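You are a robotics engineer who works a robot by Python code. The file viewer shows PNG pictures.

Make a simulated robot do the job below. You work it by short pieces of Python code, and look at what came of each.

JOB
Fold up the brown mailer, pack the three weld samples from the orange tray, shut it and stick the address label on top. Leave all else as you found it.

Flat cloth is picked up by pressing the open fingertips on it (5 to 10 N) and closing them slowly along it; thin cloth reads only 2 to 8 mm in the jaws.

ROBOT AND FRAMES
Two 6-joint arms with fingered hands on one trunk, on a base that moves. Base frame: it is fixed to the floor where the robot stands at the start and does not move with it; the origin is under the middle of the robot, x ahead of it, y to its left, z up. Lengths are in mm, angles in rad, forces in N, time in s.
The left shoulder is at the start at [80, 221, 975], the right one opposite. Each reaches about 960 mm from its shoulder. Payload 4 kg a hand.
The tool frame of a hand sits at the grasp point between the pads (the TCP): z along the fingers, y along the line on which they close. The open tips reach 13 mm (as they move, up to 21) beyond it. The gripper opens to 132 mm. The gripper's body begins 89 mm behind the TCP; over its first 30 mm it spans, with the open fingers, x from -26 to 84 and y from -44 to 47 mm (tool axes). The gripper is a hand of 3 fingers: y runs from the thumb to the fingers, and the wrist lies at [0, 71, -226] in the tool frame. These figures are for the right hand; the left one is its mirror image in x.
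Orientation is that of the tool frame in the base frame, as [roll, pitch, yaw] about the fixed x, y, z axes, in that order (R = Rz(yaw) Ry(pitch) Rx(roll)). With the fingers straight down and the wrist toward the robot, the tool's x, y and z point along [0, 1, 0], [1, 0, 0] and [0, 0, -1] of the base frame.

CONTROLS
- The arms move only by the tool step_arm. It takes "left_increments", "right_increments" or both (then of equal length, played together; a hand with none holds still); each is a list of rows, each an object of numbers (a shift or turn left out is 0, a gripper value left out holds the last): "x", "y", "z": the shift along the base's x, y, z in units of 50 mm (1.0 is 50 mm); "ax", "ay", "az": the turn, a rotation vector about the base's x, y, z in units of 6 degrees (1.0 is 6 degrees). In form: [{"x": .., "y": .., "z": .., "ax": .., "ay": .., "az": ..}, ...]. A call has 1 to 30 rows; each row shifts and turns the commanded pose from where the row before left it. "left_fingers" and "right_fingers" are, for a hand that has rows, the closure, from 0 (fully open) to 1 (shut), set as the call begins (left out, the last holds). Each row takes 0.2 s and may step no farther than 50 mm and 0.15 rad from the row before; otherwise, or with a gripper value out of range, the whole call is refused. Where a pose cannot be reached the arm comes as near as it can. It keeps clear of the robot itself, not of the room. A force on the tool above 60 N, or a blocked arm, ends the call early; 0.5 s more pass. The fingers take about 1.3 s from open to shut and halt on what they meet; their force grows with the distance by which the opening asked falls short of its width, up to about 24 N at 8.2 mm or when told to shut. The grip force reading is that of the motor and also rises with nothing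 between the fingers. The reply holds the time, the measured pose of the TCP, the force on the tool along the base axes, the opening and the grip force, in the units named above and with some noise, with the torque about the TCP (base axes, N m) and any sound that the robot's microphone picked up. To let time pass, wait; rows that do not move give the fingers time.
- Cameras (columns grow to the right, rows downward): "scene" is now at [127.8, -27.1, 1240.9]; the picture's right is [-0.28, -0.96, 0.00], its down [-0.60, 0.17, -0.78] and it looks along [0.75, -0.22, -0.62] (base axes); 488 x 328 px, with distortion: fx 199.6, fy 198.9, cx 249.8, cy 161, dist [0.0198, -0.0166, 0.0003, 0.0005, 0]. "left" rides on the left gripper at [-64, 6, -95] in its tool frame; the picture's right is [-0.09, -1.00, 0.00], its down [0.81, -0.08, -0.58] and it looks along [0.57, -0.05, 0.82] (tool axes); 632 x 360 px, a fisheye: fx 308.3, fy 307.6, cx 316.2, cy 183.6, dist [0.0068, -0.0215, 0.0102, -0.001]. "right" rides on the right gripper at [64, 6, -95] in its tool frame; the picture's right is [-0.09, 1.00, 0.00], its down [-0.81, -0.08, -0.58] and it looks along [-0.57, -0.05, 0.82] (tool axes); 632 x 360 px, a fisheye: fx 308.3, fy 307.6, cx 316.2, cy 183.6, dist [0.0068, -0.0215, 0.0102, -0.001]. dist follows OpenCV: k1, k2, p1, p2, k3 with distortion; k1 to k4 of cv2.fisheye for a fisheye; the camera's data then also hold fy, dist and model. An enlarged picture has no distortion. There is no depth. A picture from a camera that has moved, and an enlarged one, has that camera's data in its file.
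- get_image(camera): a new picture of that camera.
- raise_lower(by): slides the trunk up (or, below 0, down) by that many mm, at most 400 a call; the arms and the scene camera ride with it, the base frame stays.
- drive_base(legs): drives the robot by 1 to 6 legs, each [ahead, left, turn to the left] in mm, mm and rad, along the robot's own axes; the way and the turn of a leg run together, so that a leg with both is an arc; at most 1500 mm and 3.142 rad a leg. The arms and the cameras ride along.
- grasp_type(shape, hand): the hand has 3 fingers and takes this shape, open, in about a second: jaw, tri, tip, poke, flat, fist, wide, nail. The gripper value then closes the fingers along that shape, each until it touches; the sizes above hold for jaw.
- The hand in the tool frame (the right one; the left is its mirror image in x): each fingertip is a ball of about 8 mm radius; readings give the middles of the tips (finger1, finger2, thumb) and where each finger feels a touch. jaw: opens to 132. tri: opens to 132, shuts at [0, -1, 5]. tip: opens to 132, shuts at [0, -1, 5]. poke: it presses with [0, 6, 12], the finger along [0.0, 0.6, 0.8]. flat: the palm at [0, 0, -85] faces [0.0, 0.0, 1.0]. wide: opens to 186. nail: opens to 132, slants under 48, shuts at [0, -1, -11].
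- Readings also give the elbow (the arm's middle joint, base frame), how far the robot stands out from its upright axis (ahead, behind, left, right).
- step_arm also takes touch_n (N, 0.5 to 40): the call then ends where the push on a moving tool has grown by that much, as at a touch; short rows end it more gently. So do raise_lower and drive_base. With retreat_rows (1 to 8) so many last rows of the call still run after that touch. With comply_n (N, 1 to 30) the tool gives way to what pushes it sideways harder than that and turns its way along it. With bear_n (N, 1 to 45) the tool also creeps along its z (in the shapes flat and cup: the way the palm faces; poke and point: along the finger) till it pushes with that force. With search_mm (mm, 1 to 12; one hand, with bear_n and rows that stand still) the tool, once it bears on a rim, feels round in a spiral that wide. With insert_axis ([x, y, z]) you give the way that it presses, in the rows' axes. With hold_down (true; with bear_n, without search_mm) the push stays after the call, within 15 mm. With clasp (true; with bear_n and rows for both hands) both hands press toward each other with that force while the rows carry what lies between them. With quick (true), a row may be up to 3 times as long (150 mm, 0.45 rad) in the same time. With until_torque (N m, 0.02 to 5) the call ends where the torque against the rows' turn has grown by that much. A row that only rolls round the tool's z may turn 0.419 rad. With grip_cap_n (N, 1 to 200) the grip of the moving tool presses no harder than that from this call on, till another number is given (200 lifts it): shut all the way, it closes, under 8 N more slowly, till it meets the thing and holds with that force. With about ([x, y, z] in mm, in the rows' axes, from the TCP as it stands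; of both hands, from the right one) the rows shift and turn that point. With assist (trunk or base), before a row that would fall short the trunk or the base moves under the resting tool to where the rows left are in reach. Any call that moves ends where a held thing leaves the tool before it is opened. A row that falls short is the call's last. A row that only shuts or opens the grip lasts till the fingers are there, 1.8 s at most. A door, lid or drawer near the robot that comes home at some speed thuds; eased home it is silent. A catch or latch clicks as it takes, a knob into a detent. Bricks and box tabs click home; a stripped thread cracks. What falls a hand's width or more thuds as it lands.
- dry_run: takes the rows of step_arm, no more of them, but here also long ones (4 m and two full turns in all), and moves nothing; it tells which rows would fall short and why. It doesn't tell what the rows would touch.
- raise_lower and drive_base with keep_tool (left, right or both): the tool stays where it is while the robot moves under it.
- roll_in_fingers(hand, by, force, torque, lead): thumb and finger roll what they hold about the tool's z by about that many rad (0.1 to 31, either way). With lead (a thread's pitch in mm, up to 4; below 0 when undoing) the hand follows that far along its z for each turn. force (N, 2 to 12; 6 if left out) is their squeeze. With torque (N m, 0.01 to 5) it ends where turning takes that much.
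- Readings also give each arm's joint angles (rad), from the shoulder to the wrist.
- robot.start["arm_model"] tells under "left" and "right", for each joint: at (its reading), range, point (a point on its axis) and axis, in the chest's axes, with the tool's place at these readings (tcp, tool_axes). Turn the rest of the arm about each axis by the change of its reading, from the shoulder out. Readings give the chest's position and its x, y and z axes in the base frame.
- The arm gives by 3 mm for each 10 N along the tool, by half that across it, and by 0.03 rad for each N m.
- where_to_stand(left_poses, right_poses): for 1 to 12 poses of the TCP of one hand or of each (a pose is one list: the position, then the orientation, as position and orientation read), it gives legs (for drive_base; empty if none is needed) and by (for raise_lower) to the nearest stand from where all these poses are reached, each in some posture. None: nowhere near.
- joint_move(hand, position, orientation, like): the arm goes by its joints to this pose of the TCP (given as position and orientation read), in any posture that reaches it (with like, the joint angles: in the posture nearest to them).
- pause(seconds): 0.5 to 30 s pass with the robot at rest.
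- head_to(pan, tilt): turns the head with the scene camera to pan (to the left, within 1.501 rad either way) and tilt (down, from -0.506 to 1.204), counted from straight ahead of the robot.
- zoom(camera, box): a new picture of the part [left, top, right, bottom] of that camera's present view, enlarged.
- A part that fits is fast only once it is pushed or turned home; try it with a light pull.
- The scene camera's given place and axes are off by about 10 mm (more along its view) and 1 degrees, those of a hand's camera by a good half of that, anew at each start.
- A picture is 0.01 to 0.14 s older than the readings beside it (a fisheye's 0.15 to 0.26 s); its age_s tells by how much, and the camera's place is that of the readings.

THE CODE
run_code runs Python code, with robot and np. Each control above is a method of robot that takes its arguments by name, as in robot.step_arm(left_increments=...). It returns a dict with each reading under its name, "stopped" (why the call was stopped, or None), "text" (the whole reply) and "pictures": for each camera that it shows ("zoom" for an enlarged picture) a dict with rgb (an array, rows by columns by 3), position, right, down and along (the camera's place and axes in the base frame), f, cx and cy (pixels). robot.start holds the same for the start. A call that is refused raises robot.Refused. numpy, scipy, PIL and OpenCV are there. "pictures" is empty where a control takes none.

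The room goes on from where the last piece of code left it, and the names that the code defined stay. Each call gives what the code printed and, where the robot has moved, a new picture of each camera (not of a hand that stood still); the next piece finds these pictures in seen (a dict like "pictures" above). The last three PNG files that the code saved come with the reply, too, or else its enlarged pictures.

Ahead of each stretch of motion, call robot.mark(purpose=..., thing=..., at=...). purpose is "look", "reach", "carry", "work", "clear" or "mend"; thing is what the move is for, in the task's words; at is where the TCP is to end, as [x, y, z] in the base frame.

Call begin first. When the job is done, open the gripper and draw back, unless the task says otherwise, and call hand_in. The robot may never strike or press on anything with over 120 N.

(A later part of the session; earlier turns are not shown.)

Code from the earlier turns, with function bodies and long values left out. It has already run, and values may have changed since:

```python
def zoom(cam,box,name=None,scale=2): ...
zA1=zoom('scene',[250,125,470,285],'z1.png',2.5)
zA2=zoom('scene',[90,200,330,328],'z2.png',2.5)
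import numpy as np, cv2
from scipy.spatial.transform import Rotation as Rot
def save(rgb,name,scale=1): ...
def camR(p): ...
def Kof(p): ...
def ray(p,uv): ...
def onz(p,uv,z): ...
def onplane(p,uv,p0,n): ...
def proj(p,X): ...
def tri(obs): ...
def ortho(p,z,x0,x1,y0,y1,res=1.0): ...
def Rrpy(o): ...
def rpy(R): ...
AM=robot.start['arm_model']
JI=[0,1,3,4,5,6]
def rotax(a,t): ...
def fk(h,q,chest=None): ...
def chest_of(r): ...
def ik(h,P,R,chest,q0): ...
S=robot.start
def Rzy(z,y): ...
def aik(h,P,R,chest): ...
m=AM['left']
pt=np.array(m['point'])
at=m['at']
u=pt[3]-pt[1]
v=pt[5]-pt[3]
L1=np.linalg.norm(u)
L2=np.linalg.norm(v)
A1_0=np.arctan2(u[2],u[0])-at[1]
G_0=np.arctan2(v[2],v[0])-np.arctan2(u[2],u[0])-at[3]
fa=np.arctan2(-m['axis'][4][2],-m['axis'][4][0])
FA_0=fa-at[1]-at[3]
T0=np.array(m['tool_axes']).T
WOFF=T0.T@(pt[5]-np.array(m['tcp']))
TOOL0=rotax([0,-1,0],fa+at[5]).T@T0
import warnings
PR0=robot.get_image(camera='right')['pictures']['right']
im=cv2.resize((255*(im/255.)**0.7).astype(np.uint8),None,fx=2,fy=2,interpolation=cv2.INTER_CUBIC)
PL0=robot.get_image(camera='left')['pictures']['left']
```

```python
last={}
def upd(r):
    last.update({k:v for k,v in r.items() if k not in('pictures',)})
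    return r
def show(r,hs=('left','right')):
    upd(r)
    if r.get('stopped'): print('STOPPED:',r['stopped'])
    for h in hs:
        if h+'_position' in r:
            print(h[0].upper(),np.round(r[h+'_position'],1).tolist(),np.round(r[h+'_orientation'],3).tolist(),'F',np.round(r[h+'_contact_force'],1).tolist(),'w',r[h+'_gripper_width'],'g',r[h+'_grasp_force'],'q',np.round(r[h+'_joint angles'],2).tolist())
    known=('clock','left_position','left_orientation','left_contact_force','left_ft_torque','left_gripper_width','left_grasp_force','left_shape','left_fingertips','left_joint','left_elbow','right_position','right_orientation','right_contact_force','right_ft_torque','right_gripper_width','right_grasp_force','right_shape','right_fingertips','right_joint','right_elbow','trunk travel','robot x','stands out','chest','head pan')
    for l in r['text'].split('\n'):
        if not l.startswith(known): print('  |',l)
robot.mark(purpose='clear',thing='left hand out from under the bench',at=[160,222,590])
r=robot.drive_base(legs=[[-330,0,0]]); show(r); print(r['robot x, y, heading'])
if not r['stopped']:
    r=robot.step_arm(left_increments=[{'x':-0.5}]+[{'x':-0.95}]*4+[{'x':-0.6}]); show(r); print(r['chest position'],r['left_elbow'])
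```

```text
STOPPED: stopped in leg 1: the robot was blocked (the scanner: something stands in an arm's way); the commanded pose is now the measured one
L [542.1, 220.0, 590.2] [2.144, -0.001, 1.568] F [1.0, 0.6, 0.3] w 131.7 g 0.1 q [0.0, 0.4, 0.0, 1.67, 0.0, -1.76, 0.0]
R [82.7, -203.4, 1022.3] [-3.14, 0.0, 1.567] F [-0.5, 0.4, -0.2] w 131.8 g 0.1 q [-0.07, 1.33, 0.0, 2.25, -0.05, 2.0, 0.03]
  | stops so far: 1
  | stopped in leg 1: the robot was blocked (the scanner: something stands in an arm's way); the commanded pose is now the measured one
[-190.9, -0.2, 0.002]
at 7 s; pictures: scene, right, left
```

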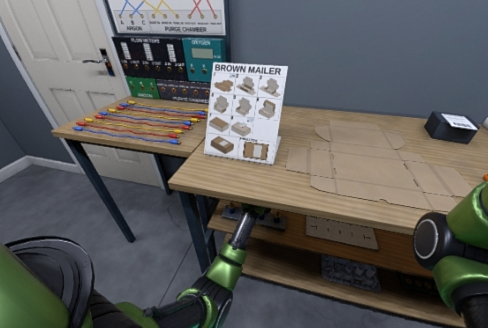

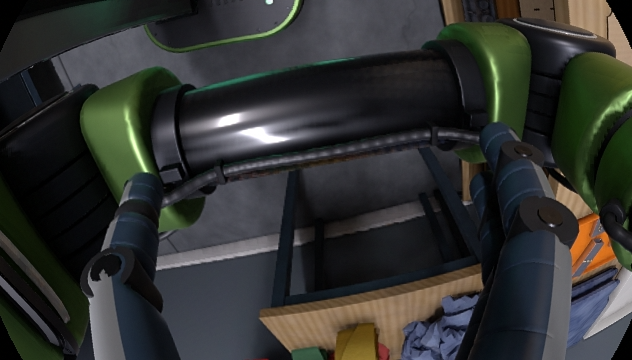

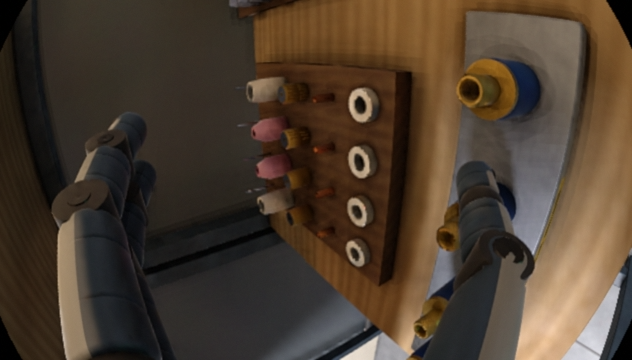

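```python
PL1=seen['left']; P_b=seen['scene']; PR1=seen['right']
zB2=zoom('scene',[170,165,330,272],'z1.png',2.5)
zB1=zoom('scene',[280,95,488,235],'z2.png',2.5)
# rack washer seen in both left pictures
print('washer1',tri([(PL0,(580,243)),(PL1,(363,104))]))
print('washer2',tri([(PL0,(547,308)),(PL1,(362,160))]))
print('rack corner',tri([(PL0,(338,105)),(PL1,(257,64))]))
print('shelf far',tri([(PL0,(323,28)),(PL1,(253,17))]))
save((255*(PL1['rgb']/255.)**0.55),'z3.png',2)
```

```text
washer1 (array([642.47646402, 238.34396818, 477.04185942]), [0.405674234886357, 0.4056742348863957])
washer2 (array([632.47652666, 287.12338387, 476.40557186]), [0.17877910533082808, 0.1787791053308483])
rack corner (array([869.04217539, 256.55026139, 473.99573992]), [1.2018827790336142, 1.2018827790336053])
shelf far (array([927.8973172 , 192.63363575, 458.93273923]), [1.7057907154095813, 1.7057907154095855])
at 7 s; pictures: z1.png, z2.png, z3.png
```

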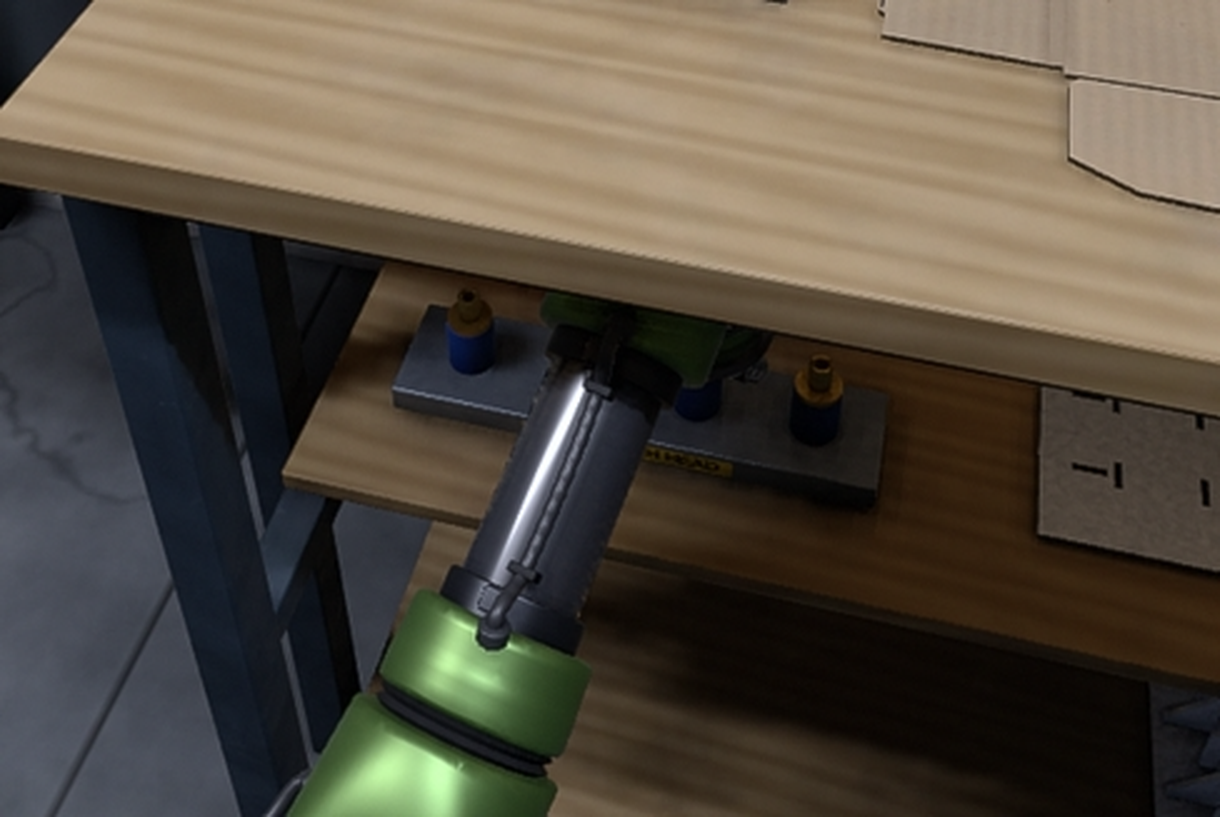

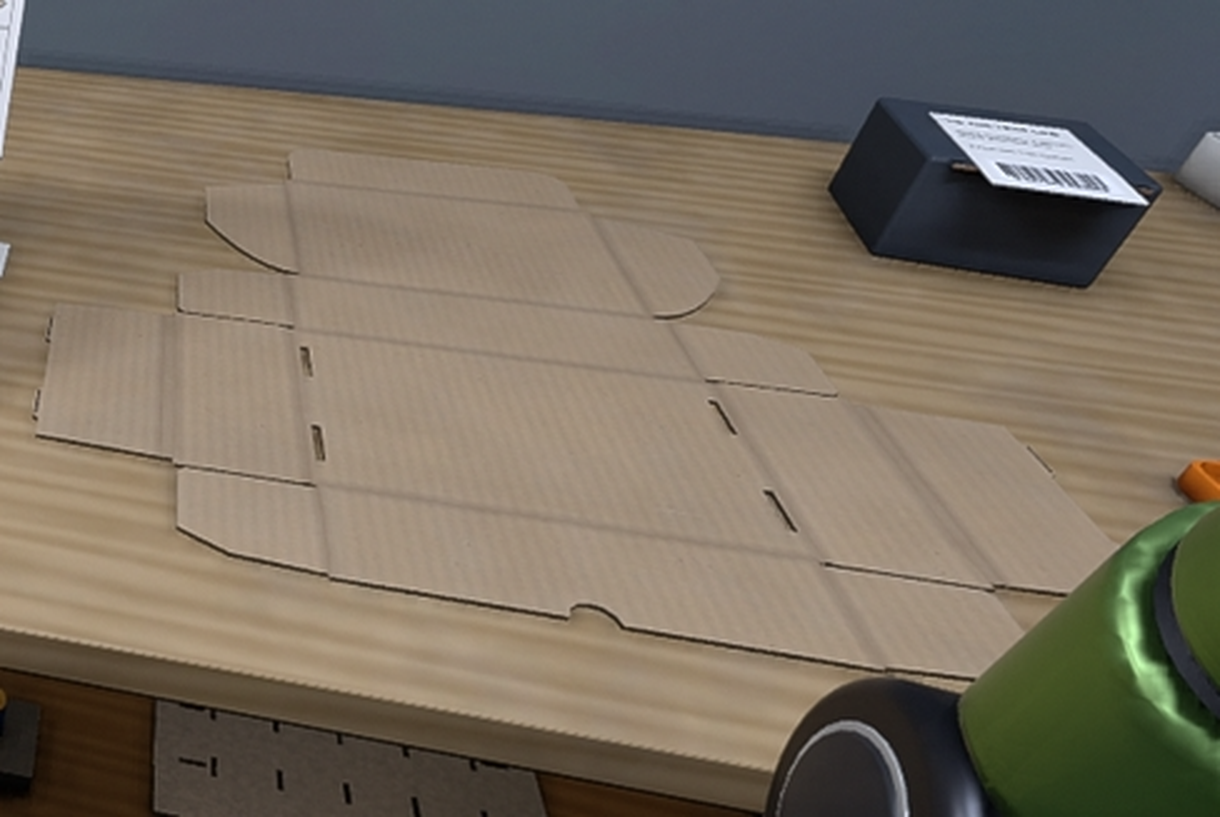

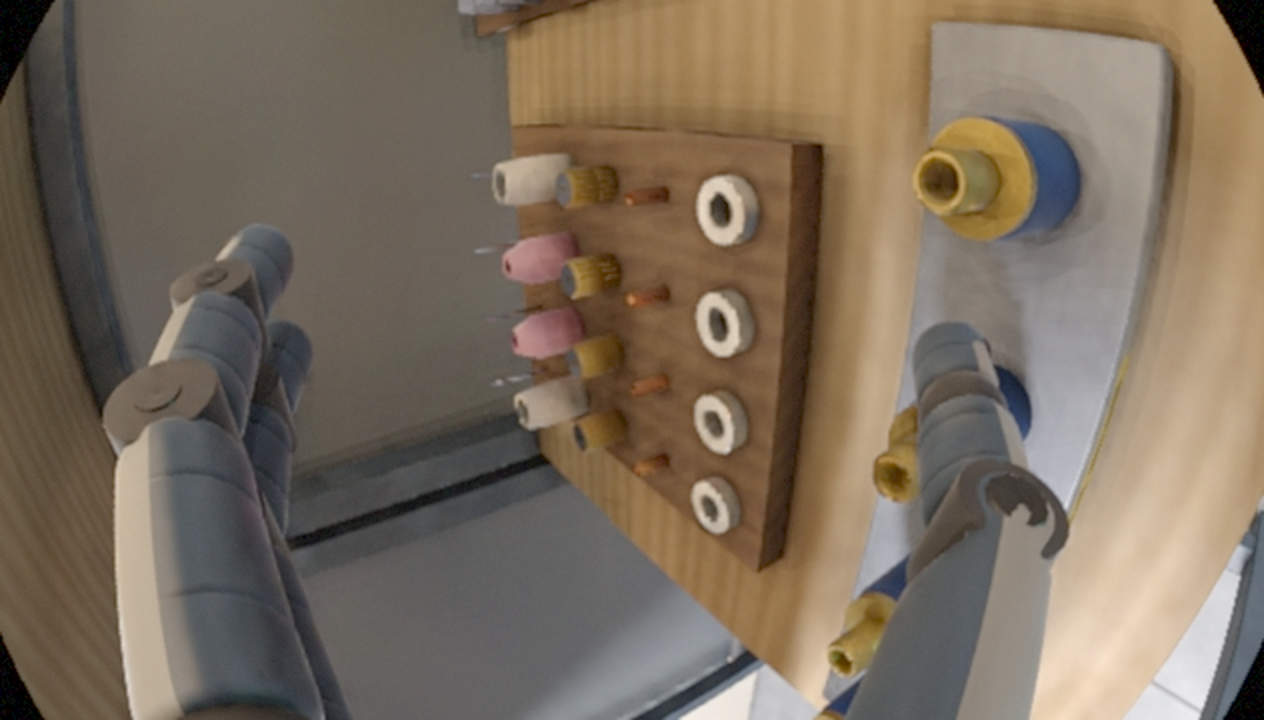

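```python
def Z(uv): return (np.array(uv)+0.5)/2.5-0.5
print('fitting1 top',tri([(PL1,(937/2,181/2)),(zB2,Z((820,362)))]))
for nm,uv in [('f2',(895,478)),('f3',(845,660))]:
    print(nm,[onz(PL1,np.array(uv)/2,z)[0].round(0).tolist() for z in (520,530,540,550)])
for nm,a,b in [('notchL',(713,729),(568,617)),('notchR',(778,745),(622,627)),('FL',(429,662),(329,574)),('earL',(256,586),(177,524)),('slot',(427,436),(316,425)),('side corner',(109,447),(36,434)),('dust',(326,117),(205,187)),('back ear R',(1007,391),(837,394))]:
    X,e=tri([(zA1,Z(a)),(zB1,Z(b))]); print(nm,X.round(1),np.round(e,1))
print('corner',tri([(zA2,Z((82,282))),(P_b,(168.5,181.5))]))
RL=Rrpy(last['left_orientation']); pl=np.array(last['left_position'])
print([ (pl+RL@np.array(t)).round(0) for t in last['left_fingertips']])
print(np.array(fk('left',last['left_joint angles'],chest_of(last))[2]).round(0))
```

```text
fitting1 top (array([530.34766743, 187.22803057, 524.46202148]), [3.4571316235359353, 3.457131623535961])
f2 [[515.0, 260.0, 520.0], [511.0, 252.0, 530.0], [507.0, 243.0, 540.0], [503.0, 235.0, 550.0]]
f3 [[498.0, 335.0, 520.0], [496.0, 320.0, 530.0], [493.0, 306.0, 540.0], [491.0, 292.0, 550.0]]
notchL [400.6 -99.4 859.2] [0.5 0.5]
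notchR [ 404.9 -121.   858.6] [0.5 0.5]
FL [3.788e+02 8.000e-01 8.629e+02] [0.5 0.5]
earL [379.2  71.1 866. ] [0.3 0.3]
slot [493.8  19.8 863.6] [0.2 0.2]
side corner [421.8 154.8 863.2] [0.4 0.4]
dust [752.2 129.2 868.8] [0.4 0.4]
back ear R [ 657.2 -243.1  858.8] [0.9 0.9]
corner (array([219.78164764, 436.59493774, 865.91404732]), [0.27920905401214857, 0.27920905401211316])
[array([587., 207., 650.]), array([587., 232., 650.]), array([505., 220., 525.])]
[[-110.  222. 1078.]
 [-110.  222.  974.]
 [ -66.  221.  871.]
 [  70.  221.  643.]
 [ 184.  221.  662.]
 [ 389.  220.  773.]
 [ 410.  220.  707.]]
at 7 s; pictures: none, as the robot has not moved
```

```python
n=np.array([np.cos(0.21),np.sin(0.21),0])
print('far edge',onz(zB1,Z([(30,68),(830,135)]),862).round(0), onz(zB1,Z([(30,68),(830,135)]),862)@n)
print('front edge',onz(zB1,Z([(10,630),(740,738)]),862).round(0),onz(zB1,Z([(10,630),(740,738)]),862)@n)
for d in (930,970,1010):
    print(d,onplane(PL1,np.array([(25,60),(75,60),(45,220),(88,200)])/2,n*d,n).round(0).tolist())
z=zoom('left',[0,0,160,200],None); save((255*(z['rgb']/255.)**0.55),'z1.png',1.5)
```

```text
far edge [[ 949.  324.  862.]
 [1082. -311.  862.]] [996.16034186 993.68629444]
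front edge [[ 283.  123.  862.]
 [ 354. -158.  862.]] [302.70485201 313.23111457]
930 [[918.0, 152.0, 815.0], [916.0, 164.0, 776.0], [895.0, 260.0, 814.0], [896.0, 256.0, 778.0]]
970 [[959.0, 152.0, 831.0], [957.0, 164.0, 788.0], [934.0, 270.0, 830.0], [935.0, 266.0, 790.0]]
1010 [[1000.0, 152.0, 846.0], [998.0, 165.0, 800.0], [973.0, 279.0, 845.0], [974.0, 275.0, 802.0]]
at 7 s; pictures: z1.png
```

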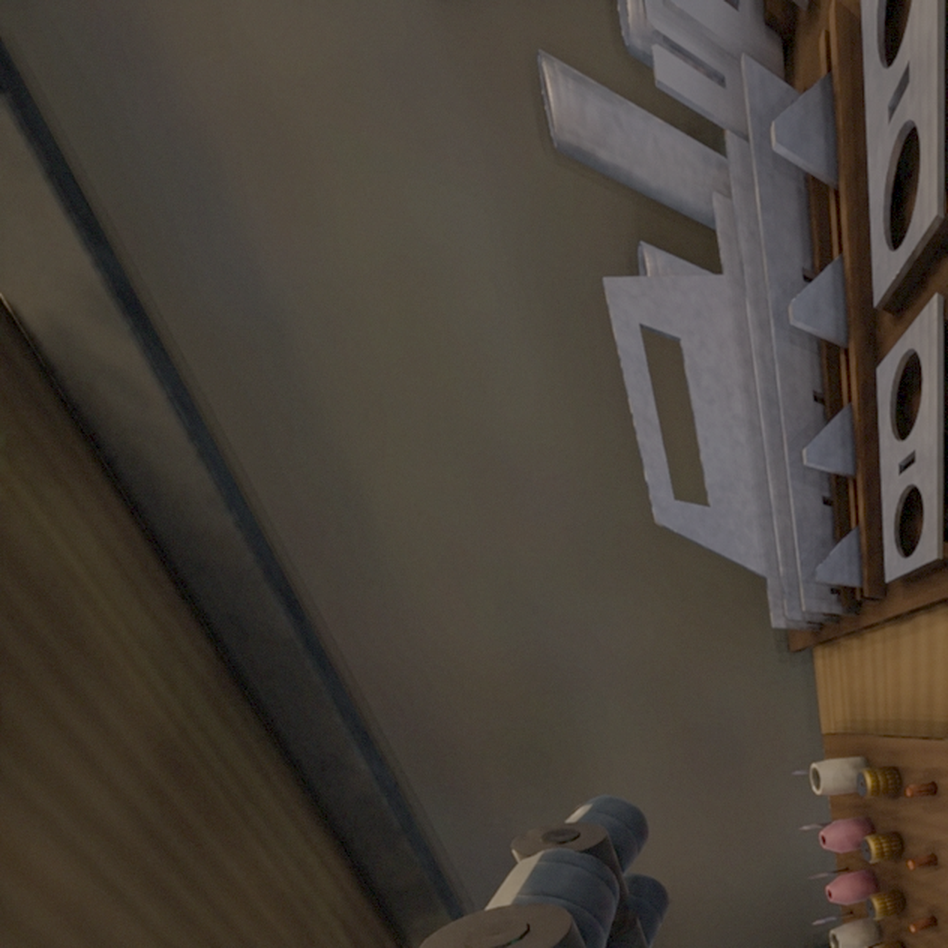

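```python
r=robot.dry_run(left_increments=[{'x':0.8,'z':-0.4,'ay':-2.5},{'x':-8.0}]); print(r['text'])
robot.mark(purpose='clear',thing='left hand out from under the bench',at=[180,220,570])
r=robot.step_arm(left_increments=[{},{},{'x':0.15,'ay':-0.5},{'x':0.2,'z':-0.05,'ay':-0.6},{'x':0.2,'z':-0.15,'ay':-0.7},{'x':0.15,'z':-0.2,'ay':-0.7},{'x':-0.2},{'x':-0.4},{'x':-0.5},{'x':-0.5},{'x':-0.6},{'x':-0.7}]+[{'x':-0.8}]*5+[{'x':-0.6},{'x':-0.4}],left_fingers=0.9); show(r)
print(np.array(fk('left',last['left_joint angles'],chest_of(last))[2]).round(0), last['stands out'])
```

```text
every row is in reach
left fingertips at the last pose, as now bent (base frame): [[209.0, 207.0, 640.0], [210.0, 231.0, 640.0], [163.0, 219.0, 498.0]]
L [182.1, 217.5, 569.1] [1.886, 0.0, 1.566] F [0.0, 0.1, -0.4] w 13.4 g 0.1 q [-0.03, -0.81, 0.0, 2.54, -0.02, -1.18, 0.03]
R [82.7, -203.4, 1022.3] [-3.14, 0.0, 1.567] F [-0.1, 0.0, -0.1] w 131.8 g 0.0 q [-0.07, 1.33, 0.0, 2.25, -0.05, 2.01, 0.03]
  | left joints allow a turn about the tool's z of: [2.967, -0.175]
  | stops so far: 1
[[-110.  221. 1078.]
 [-110.  221.  974.]
 [-192.  224.  897.]
 [-356.  229.  689.]
 [-242.  225.  669.]
 [ -12.  219.  707.]
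 [  25.  219.  647.]] [524.0, 290.0, 294.0, 297.0]
at 14 s; pictures: scene, left
```

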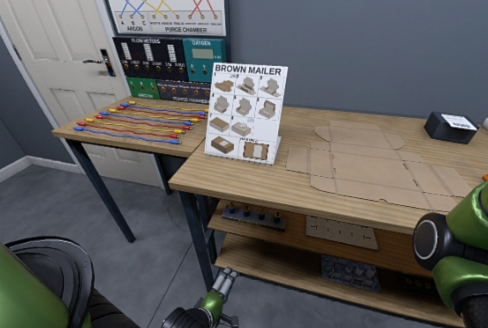

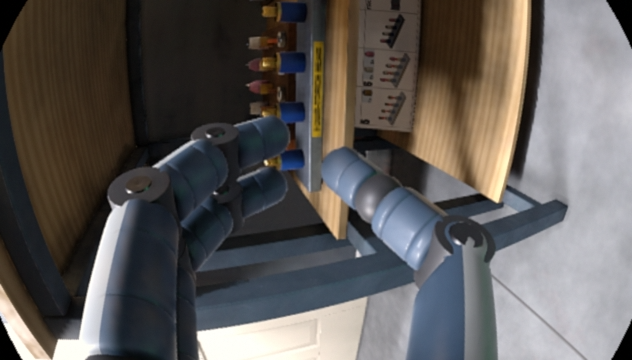

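```python
robot.mark(purpose='reach',thing='brown mailer',at=[182,217,970])
r=robot.raise_lower(by=400); show(r)
r=robot.head_to(pan=-0.15,tilt=0.85); upd(r)
P_c=robot.get_image(camera='scene')['pictures']['scene']; save(P_c['rgb'],'a.png',2)
print(last['chest position'],last['robot x, y, heading'])
```

```text
L [181.4, 216.5, 968.9] [1.886, 0.0, 1.566] F [1.3, -0.2, -0.3] w 13.4 g 0.0 q [-0.03, -0.81, 0.0, 2.54, -0.02, -1.17, 0.04]
R [83.7, -202.9, 1421.9] [-3.14, 0.0, 1.567] F [0.5, 0.8, 0.7] w 131.8 g 0.1 q [-0.07, 1.32, 0.0, 2.25, -0.05, 2.01, 0.03]
  | stops so far: 1
[-187.5, 1.1, 1375.0] [-190.9, -0.3, 0.002]
at 20 s; pictures: scene, right, left, a.png
```

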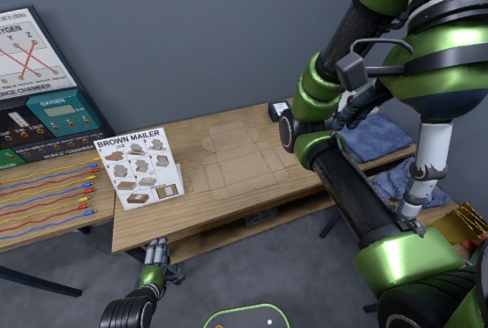

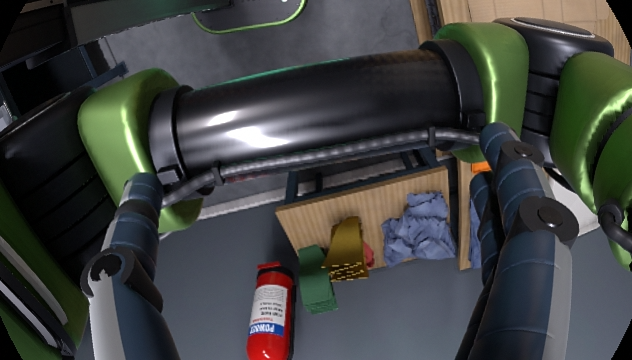

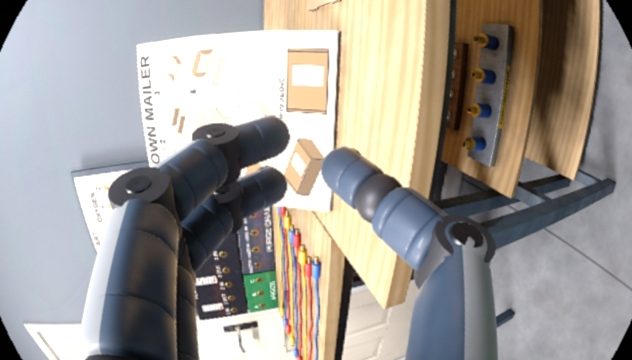

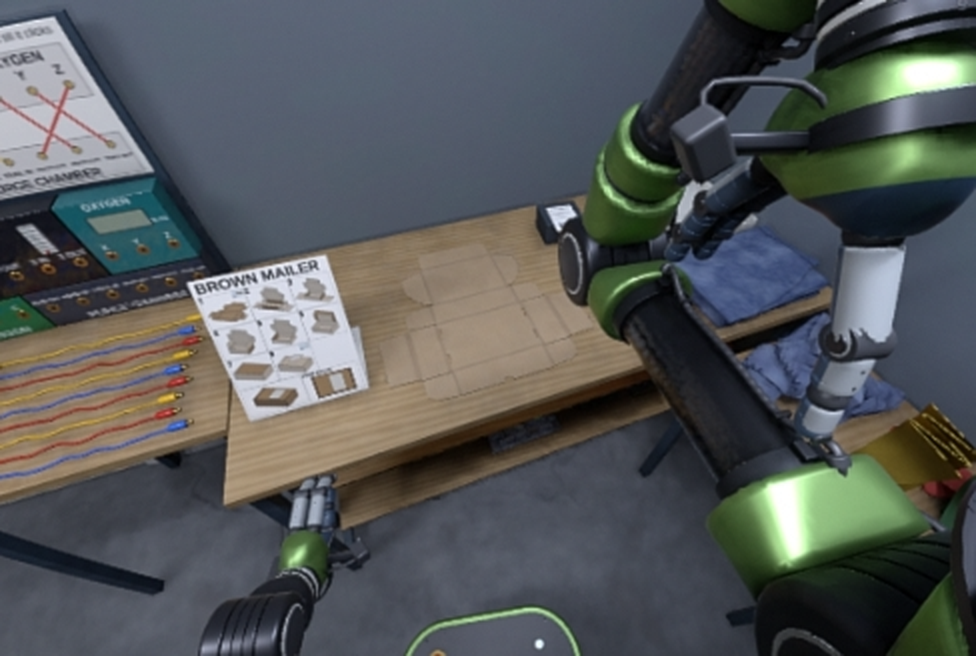

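```python
zC1=zoom('scene',[182,118,310,204],'z1.png',2.5)
def grid(im,x0,x1,y0,y1,res,step=50,fr=None):
    im=im.copy()
    for x in range(int(np.ceil(x0/step)*step),int(x1),step):
        v=int(round((x1-x)/res)); cv2.line(im,(0,v),(8,v),(255,255,0),1); cv2.putText(im,str(x),(10,v+4),0,0.4,(255,255,0),1)
        for y in range(int(np.ceil(y0/step)*step),int(y1),step):
            u=int(round((y1-y)/res)); cv2.circle(im,(u,v),1,(255,0,0),-1)
    for y in range(int(np.ceil(y0/step)*step),int(y1),step):
        u=int(round((y1-y)/res)); cv2.putText(im,str(y),(u-12,12),0,0.4,(255,255,0),1)
    return im
save(grid(ortho(zC1,863,330,930,-400,220,0.55),330,930,-400,220,0.55),'o1.png')
save(grid(ortho(zB1,863,330,930,-400,220,0.55),330,930,-400,220,0.55),'o2.png')
```

```text
at 20 s; pictures: z1.png, o1.png, o2.png
```

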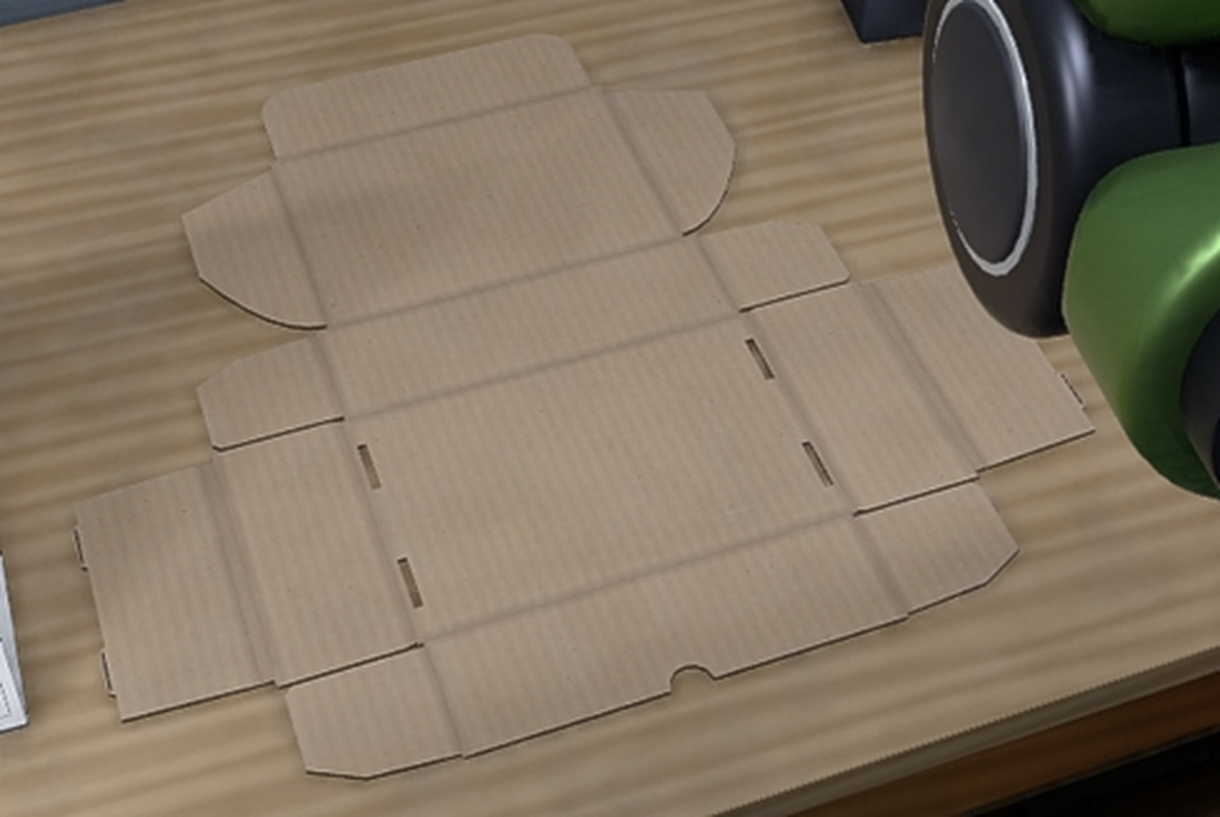

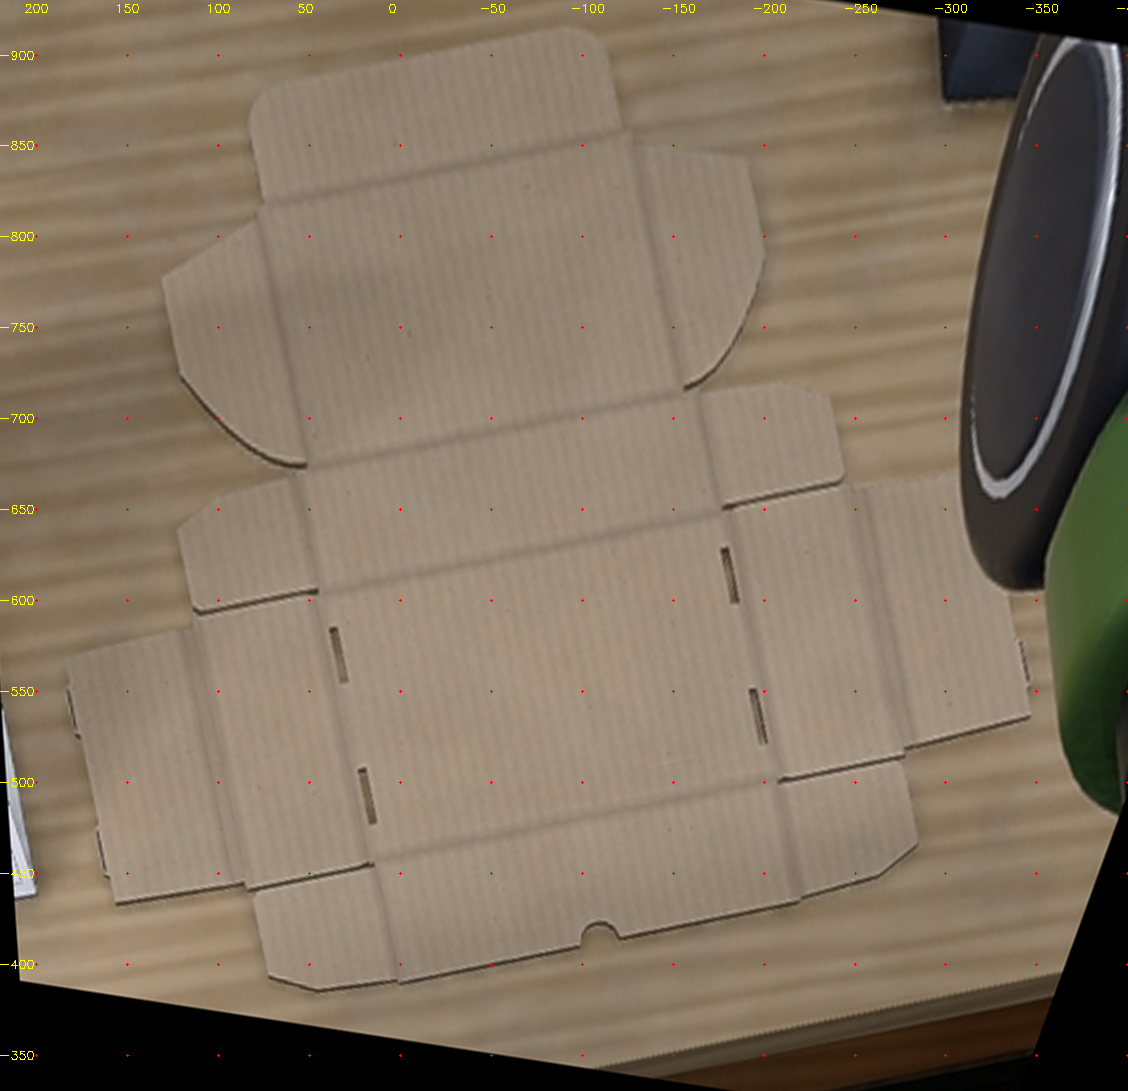

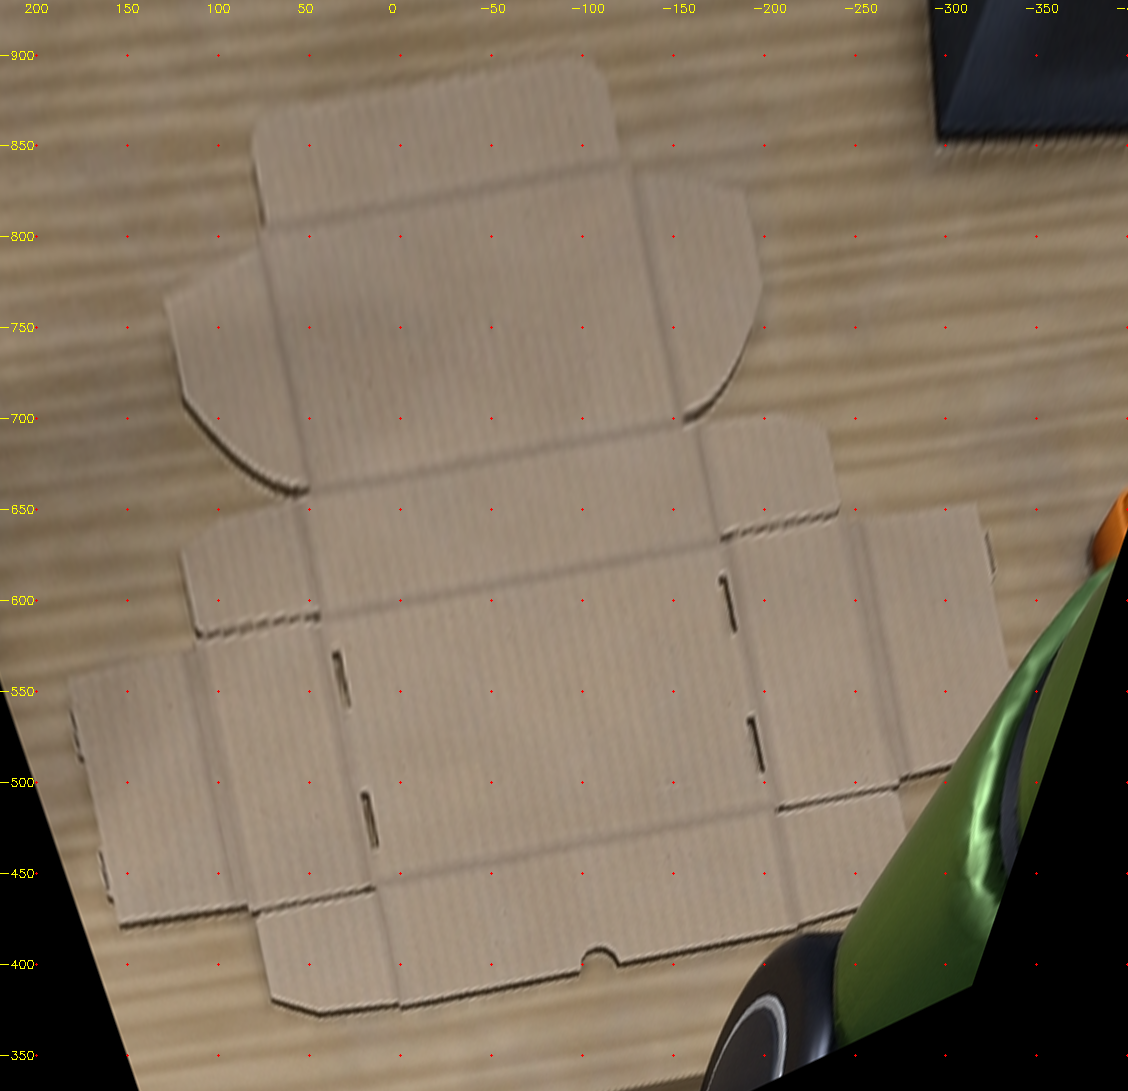

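```python
def RR(az,tilt,roll=0):
    """thumb-under pose: fingers point toward azimuth az (deg, 0=away), tilt from vertical; roll about tool z"""
    a,t=np.radians([az,tilt]); d=np.array([np.cos(a),np.sin(a),0]); z=d*np.sin(t)+np.array([0,0,-np.cos(t)]); y=d*np.cos(t)+np.array([0,0,np.sin(t)])
    return Rzy(z,y)@rotax([0,0,1],np.radians(roll))
keys=[('right',(-160,-60,10),RR(0,30)),('right',(-160,-60,110),RR(0,30)),('right',(-20,-60,80),RR(0,30)),('right',(-160,-60,10),RR(0,15)),
('left',(20,85,10),Rzy([.3,-.3,-.9],[0,1,0])),('left',(20,85,130),Rzy([.3,-.3,-.9],[0,1,0])),('right',(220,-190,10),RR(90,30)),('right',(220,-190,10),RR(90,15)),('right',(70,-190,160),RR(90,30)),
('right',(0,-260,10),RR(90,30)),('right',(0,-260,10),RR(90,15)),('right',(0,-100,40),RR(90,0)),('right',(0,-60,160),RR(90,0)),('right',(0,-100,40),RR(-90,0)),('right',(0,-260,10),Rzy([0,.5,-.87],[0,-1,0])),('right',(380,-280,80),RR(0,70)),('right',(0,0,80),RR(0,70))]
for up in (400,450,500,550):
  for D in (480,520,560):
    ch=(np.array([-D,0,976.+up-862]),np.eye(3)); s=''
    for h,P,R in keys:
        so=[t for t in aik(h,P,R,ch) if t[0][5]<0]
        s+=('%4d'%(so[0][1]*100) if so else '  --')
    print(up,D,s)
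```

```text
400 480   -8 -42 -33 -34  46  27  39  35 -27   9   9 -17 -41  16  -7  88  45
400 520  -11 -44 -31 -36  47  28  36  40 -21  11  12 -12 -35  17  -2  64  48
400 560  -12 -44 -28 -36  48  30  --  -- -13  15  15  -6 -29  20   2  --  50
450 480    7 -24 -18 -19  54  35  57  51 -14  23  22  -7 -33  26  -2  77  59
450 520    4 -27 -17 -21  54  36  --  --  -9  25  24  -2 -27  28   2  --  62
450 560    2 -28 -14 -22  55  37  --  --  -2  29  27   3 -21  30   8  --  64
500 480   21  -8  -4  -5  61  43  --  --  -1  37  35   3 -24  37   4  44  73
500 520   18 -11  -2  -7  62  43  --  --   3  39  37   8 -19  39   9  --  75
500 560   16 -12   0  -8  63  45  --  --   9  43  41  14 -12  41  16  --  78
550 480   35   7  10   8  69  51  --  --  11  52  48  15 -14  49  12  --  86
550 520   33   4  11   6  70  51  --  --  16  54  51  20  -9  50  19  --  89
550 560   31   2  13   5  71  52  --  --  22  59  55  26  -3  53  --  --  92
at 20 s; pictures: none, as the robot has not moved
```

```python
robot.mark(purpose='reach',thing='brown mailer',at=[215,-100,1000])
r=robot.raise_lower(by=100); upd(r)
ch=chest_of(last); Pt=np.array([215,-100,1000.]); Rt=RR(0,50)
so=[t for t in aik('right',Pt,Rt,ch) if t[0][5]<0]; print(so)
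try:
    r=robot.joint_move(hand='right',position=Pt.tolist(),orientation=rpy(Rt).tolist(),like=so[0][0].tolist()); show(r)
except robot.Refused as e: print('refused',e)
```

```text
[(array([-0.54626485, -0.36963923,  0.        ,  2.30795859, -0.09291219,
       -1.78950272,  0.51587258]), np.float64(0.21762728488663963))]
L [181.5, 218.6, 1069.6] [1.884, 0.0, 1.566] F [0.0, 0.0, -0.6] w 13.4 g 0.1 q [-0.02, -0.81, 0.0, 2.54, -0.01, -1.18, 0.03]
R [215.8, -99.9, 999.3] [2.268, -0.001, 1.575] F [0.1, 0.0, -0.1] w 131.8 g 0.1 q [-0.55, -0.37, 0.0, 2.31, -0.09, -1.78, 0.52]
  | stops so far: 1
at 29 s; pictures: scene, right, left
```

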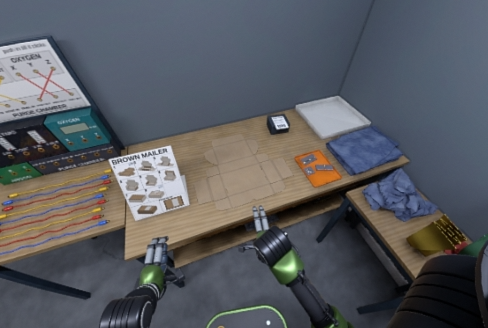

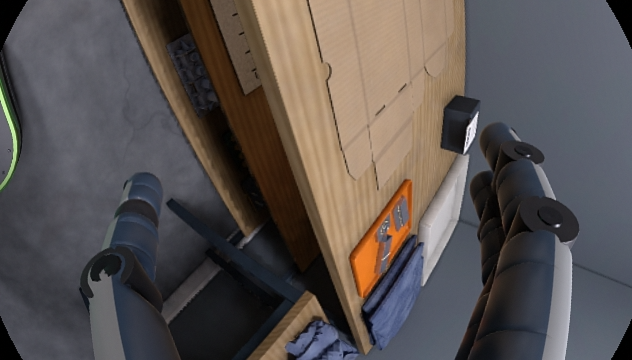

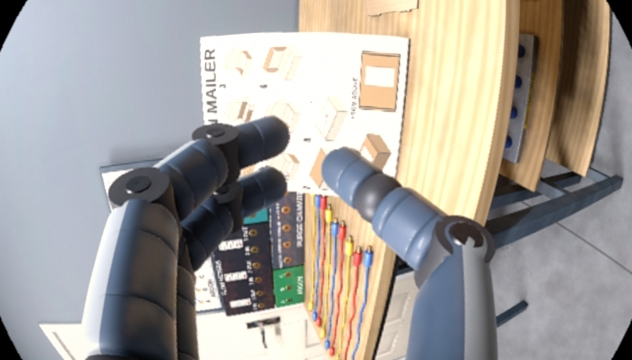

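```python
P_d=seen['scene']; PR2=seen['right']
zD1=zoom('scene',[185,122,305,212],None)
zD2=zoom('scene',[280,140,361,194],'z1.png',2.5)
zD3=zoom('scene',[250,90,380,177],'z2.png',2.5)
zD4=zoom('scene',[120,200,300,320],'z3.png',2)
```

```text
at 29 s; pictures: z1.png, z2.png, z3.png
```

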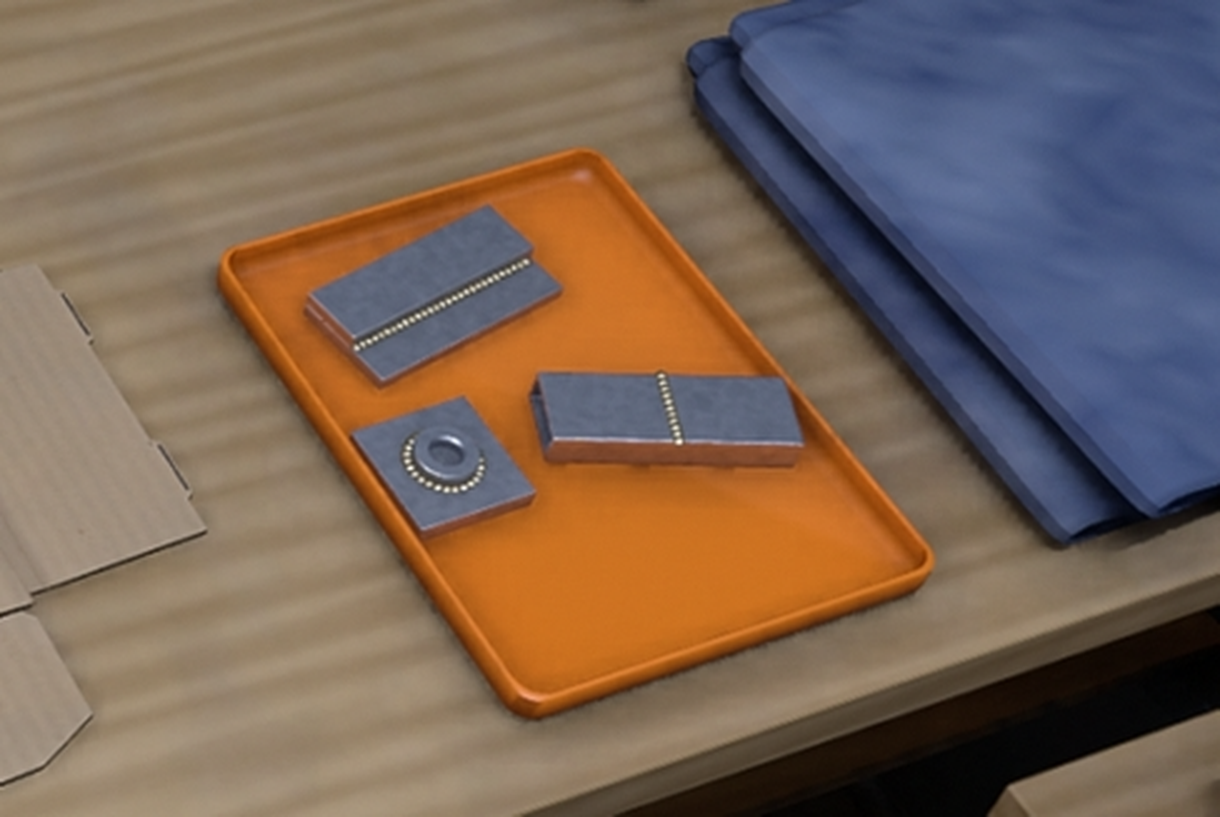

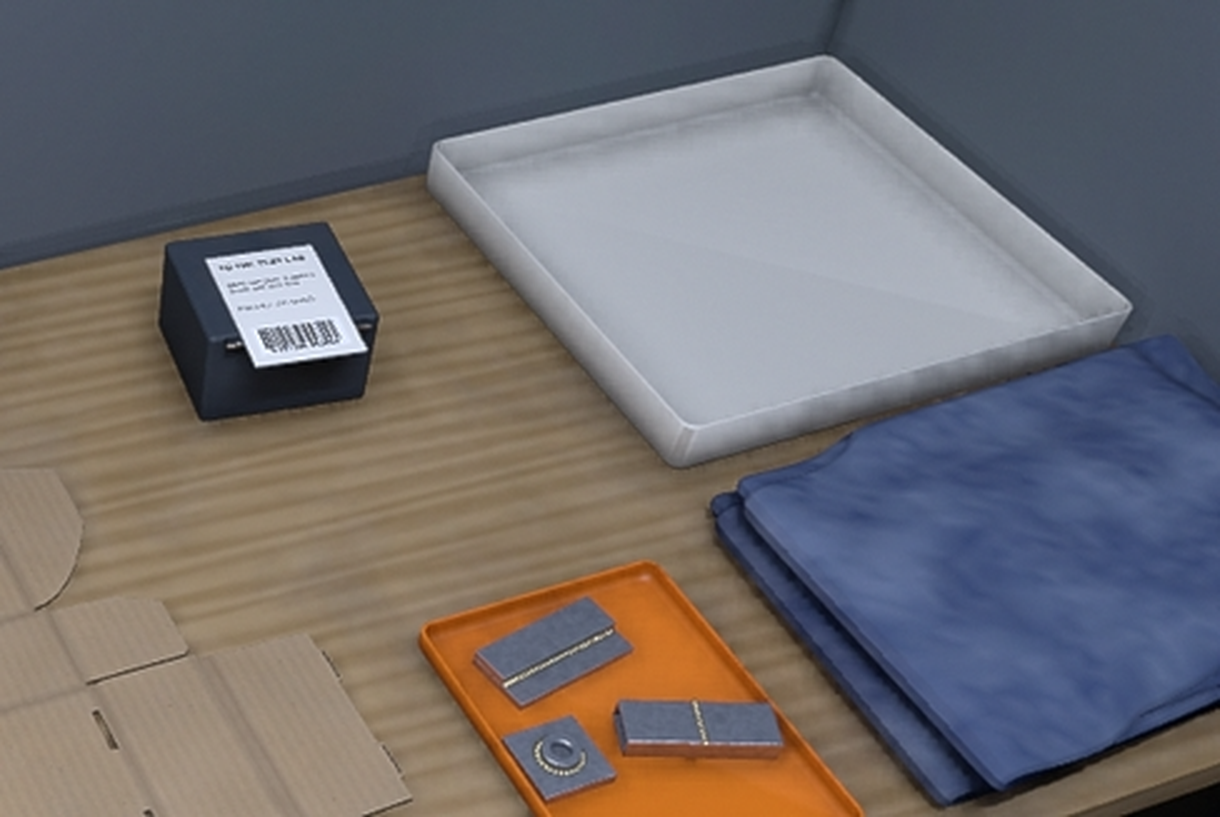

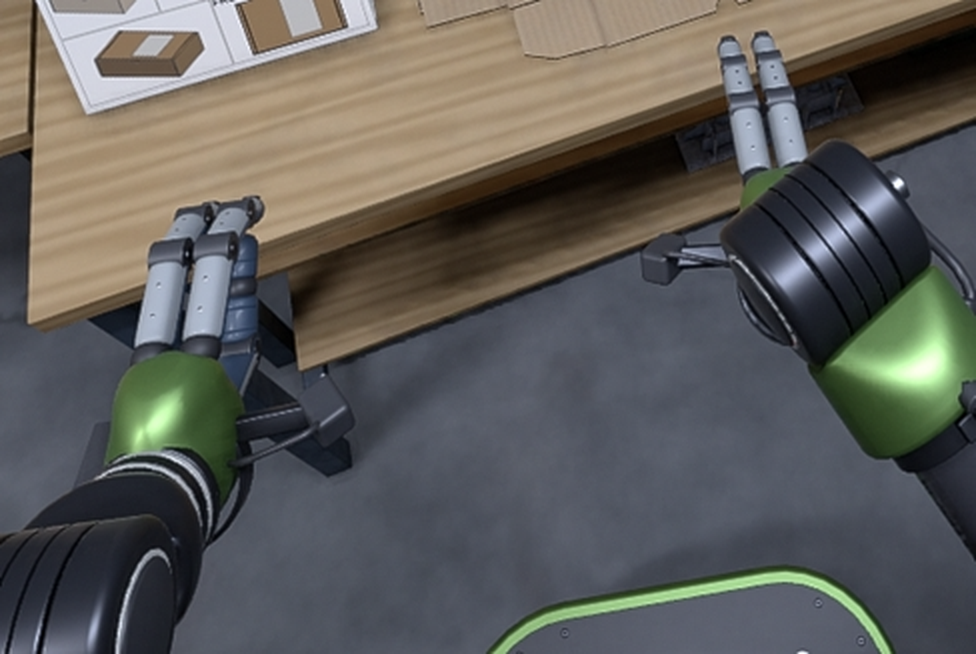

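```python
robot.mark(purpose='reach',thing='brown mailer',at=[453,-203,1000])
r=robot.drive_base(legs=[[207,-205,0.195]]); show(r); print(r['robot x, y, heading'])
r=robot.head_to(pan=0.0,tilt=1.05); upd(r)
r=robot.grasp_type(shape='nail',hand='right'); show(r,('right',)); print(r['right_fingertips'])
P_e=robot.get_image(camera='scene')['pictures']['scene']; PR3=robot.get_image(camera='right')['pictures']['right']
zE1=zoom('scene',[165,85,335,199],'z1.png',2.5)
```

```text
L [354.5, 105.2, 1068.8] [1.878, 0.0, 1.766] F [0.1, 0.2, 0.3] w 13.4 g 0.0 q [-0.03, -0.82, 0.0, 2.54, -0.02, -1.16, 0.03]
R [448.8, -198.7, 999.9] [2.269, 0.0, 1.773] F [-0.5, 0.8, 0.2] w 131.8 g 0.1 q [-0.55, -0.37, 0.0, 2.31, -0.09, -1.78, 0.51]
  | stops so far: 1
[34.2, -181.9, 0.185]
R [449.3, -198.9, 999.7] [2.269, -0.001, 1.772] F [0.2, 0.6, -0.6] w 131.8 g 0.1 q [-0.55, -0.37, 0.0, 2.31, -0.09, -1.78, 0.51]
  | stops so far: 1
[[12.1, 74.2, 5.1], [-12.2, 73.4, 5.5], [0.4, -75.7, 4.5]]
at 34 s; pictures: scene, right, left, z1.png
```

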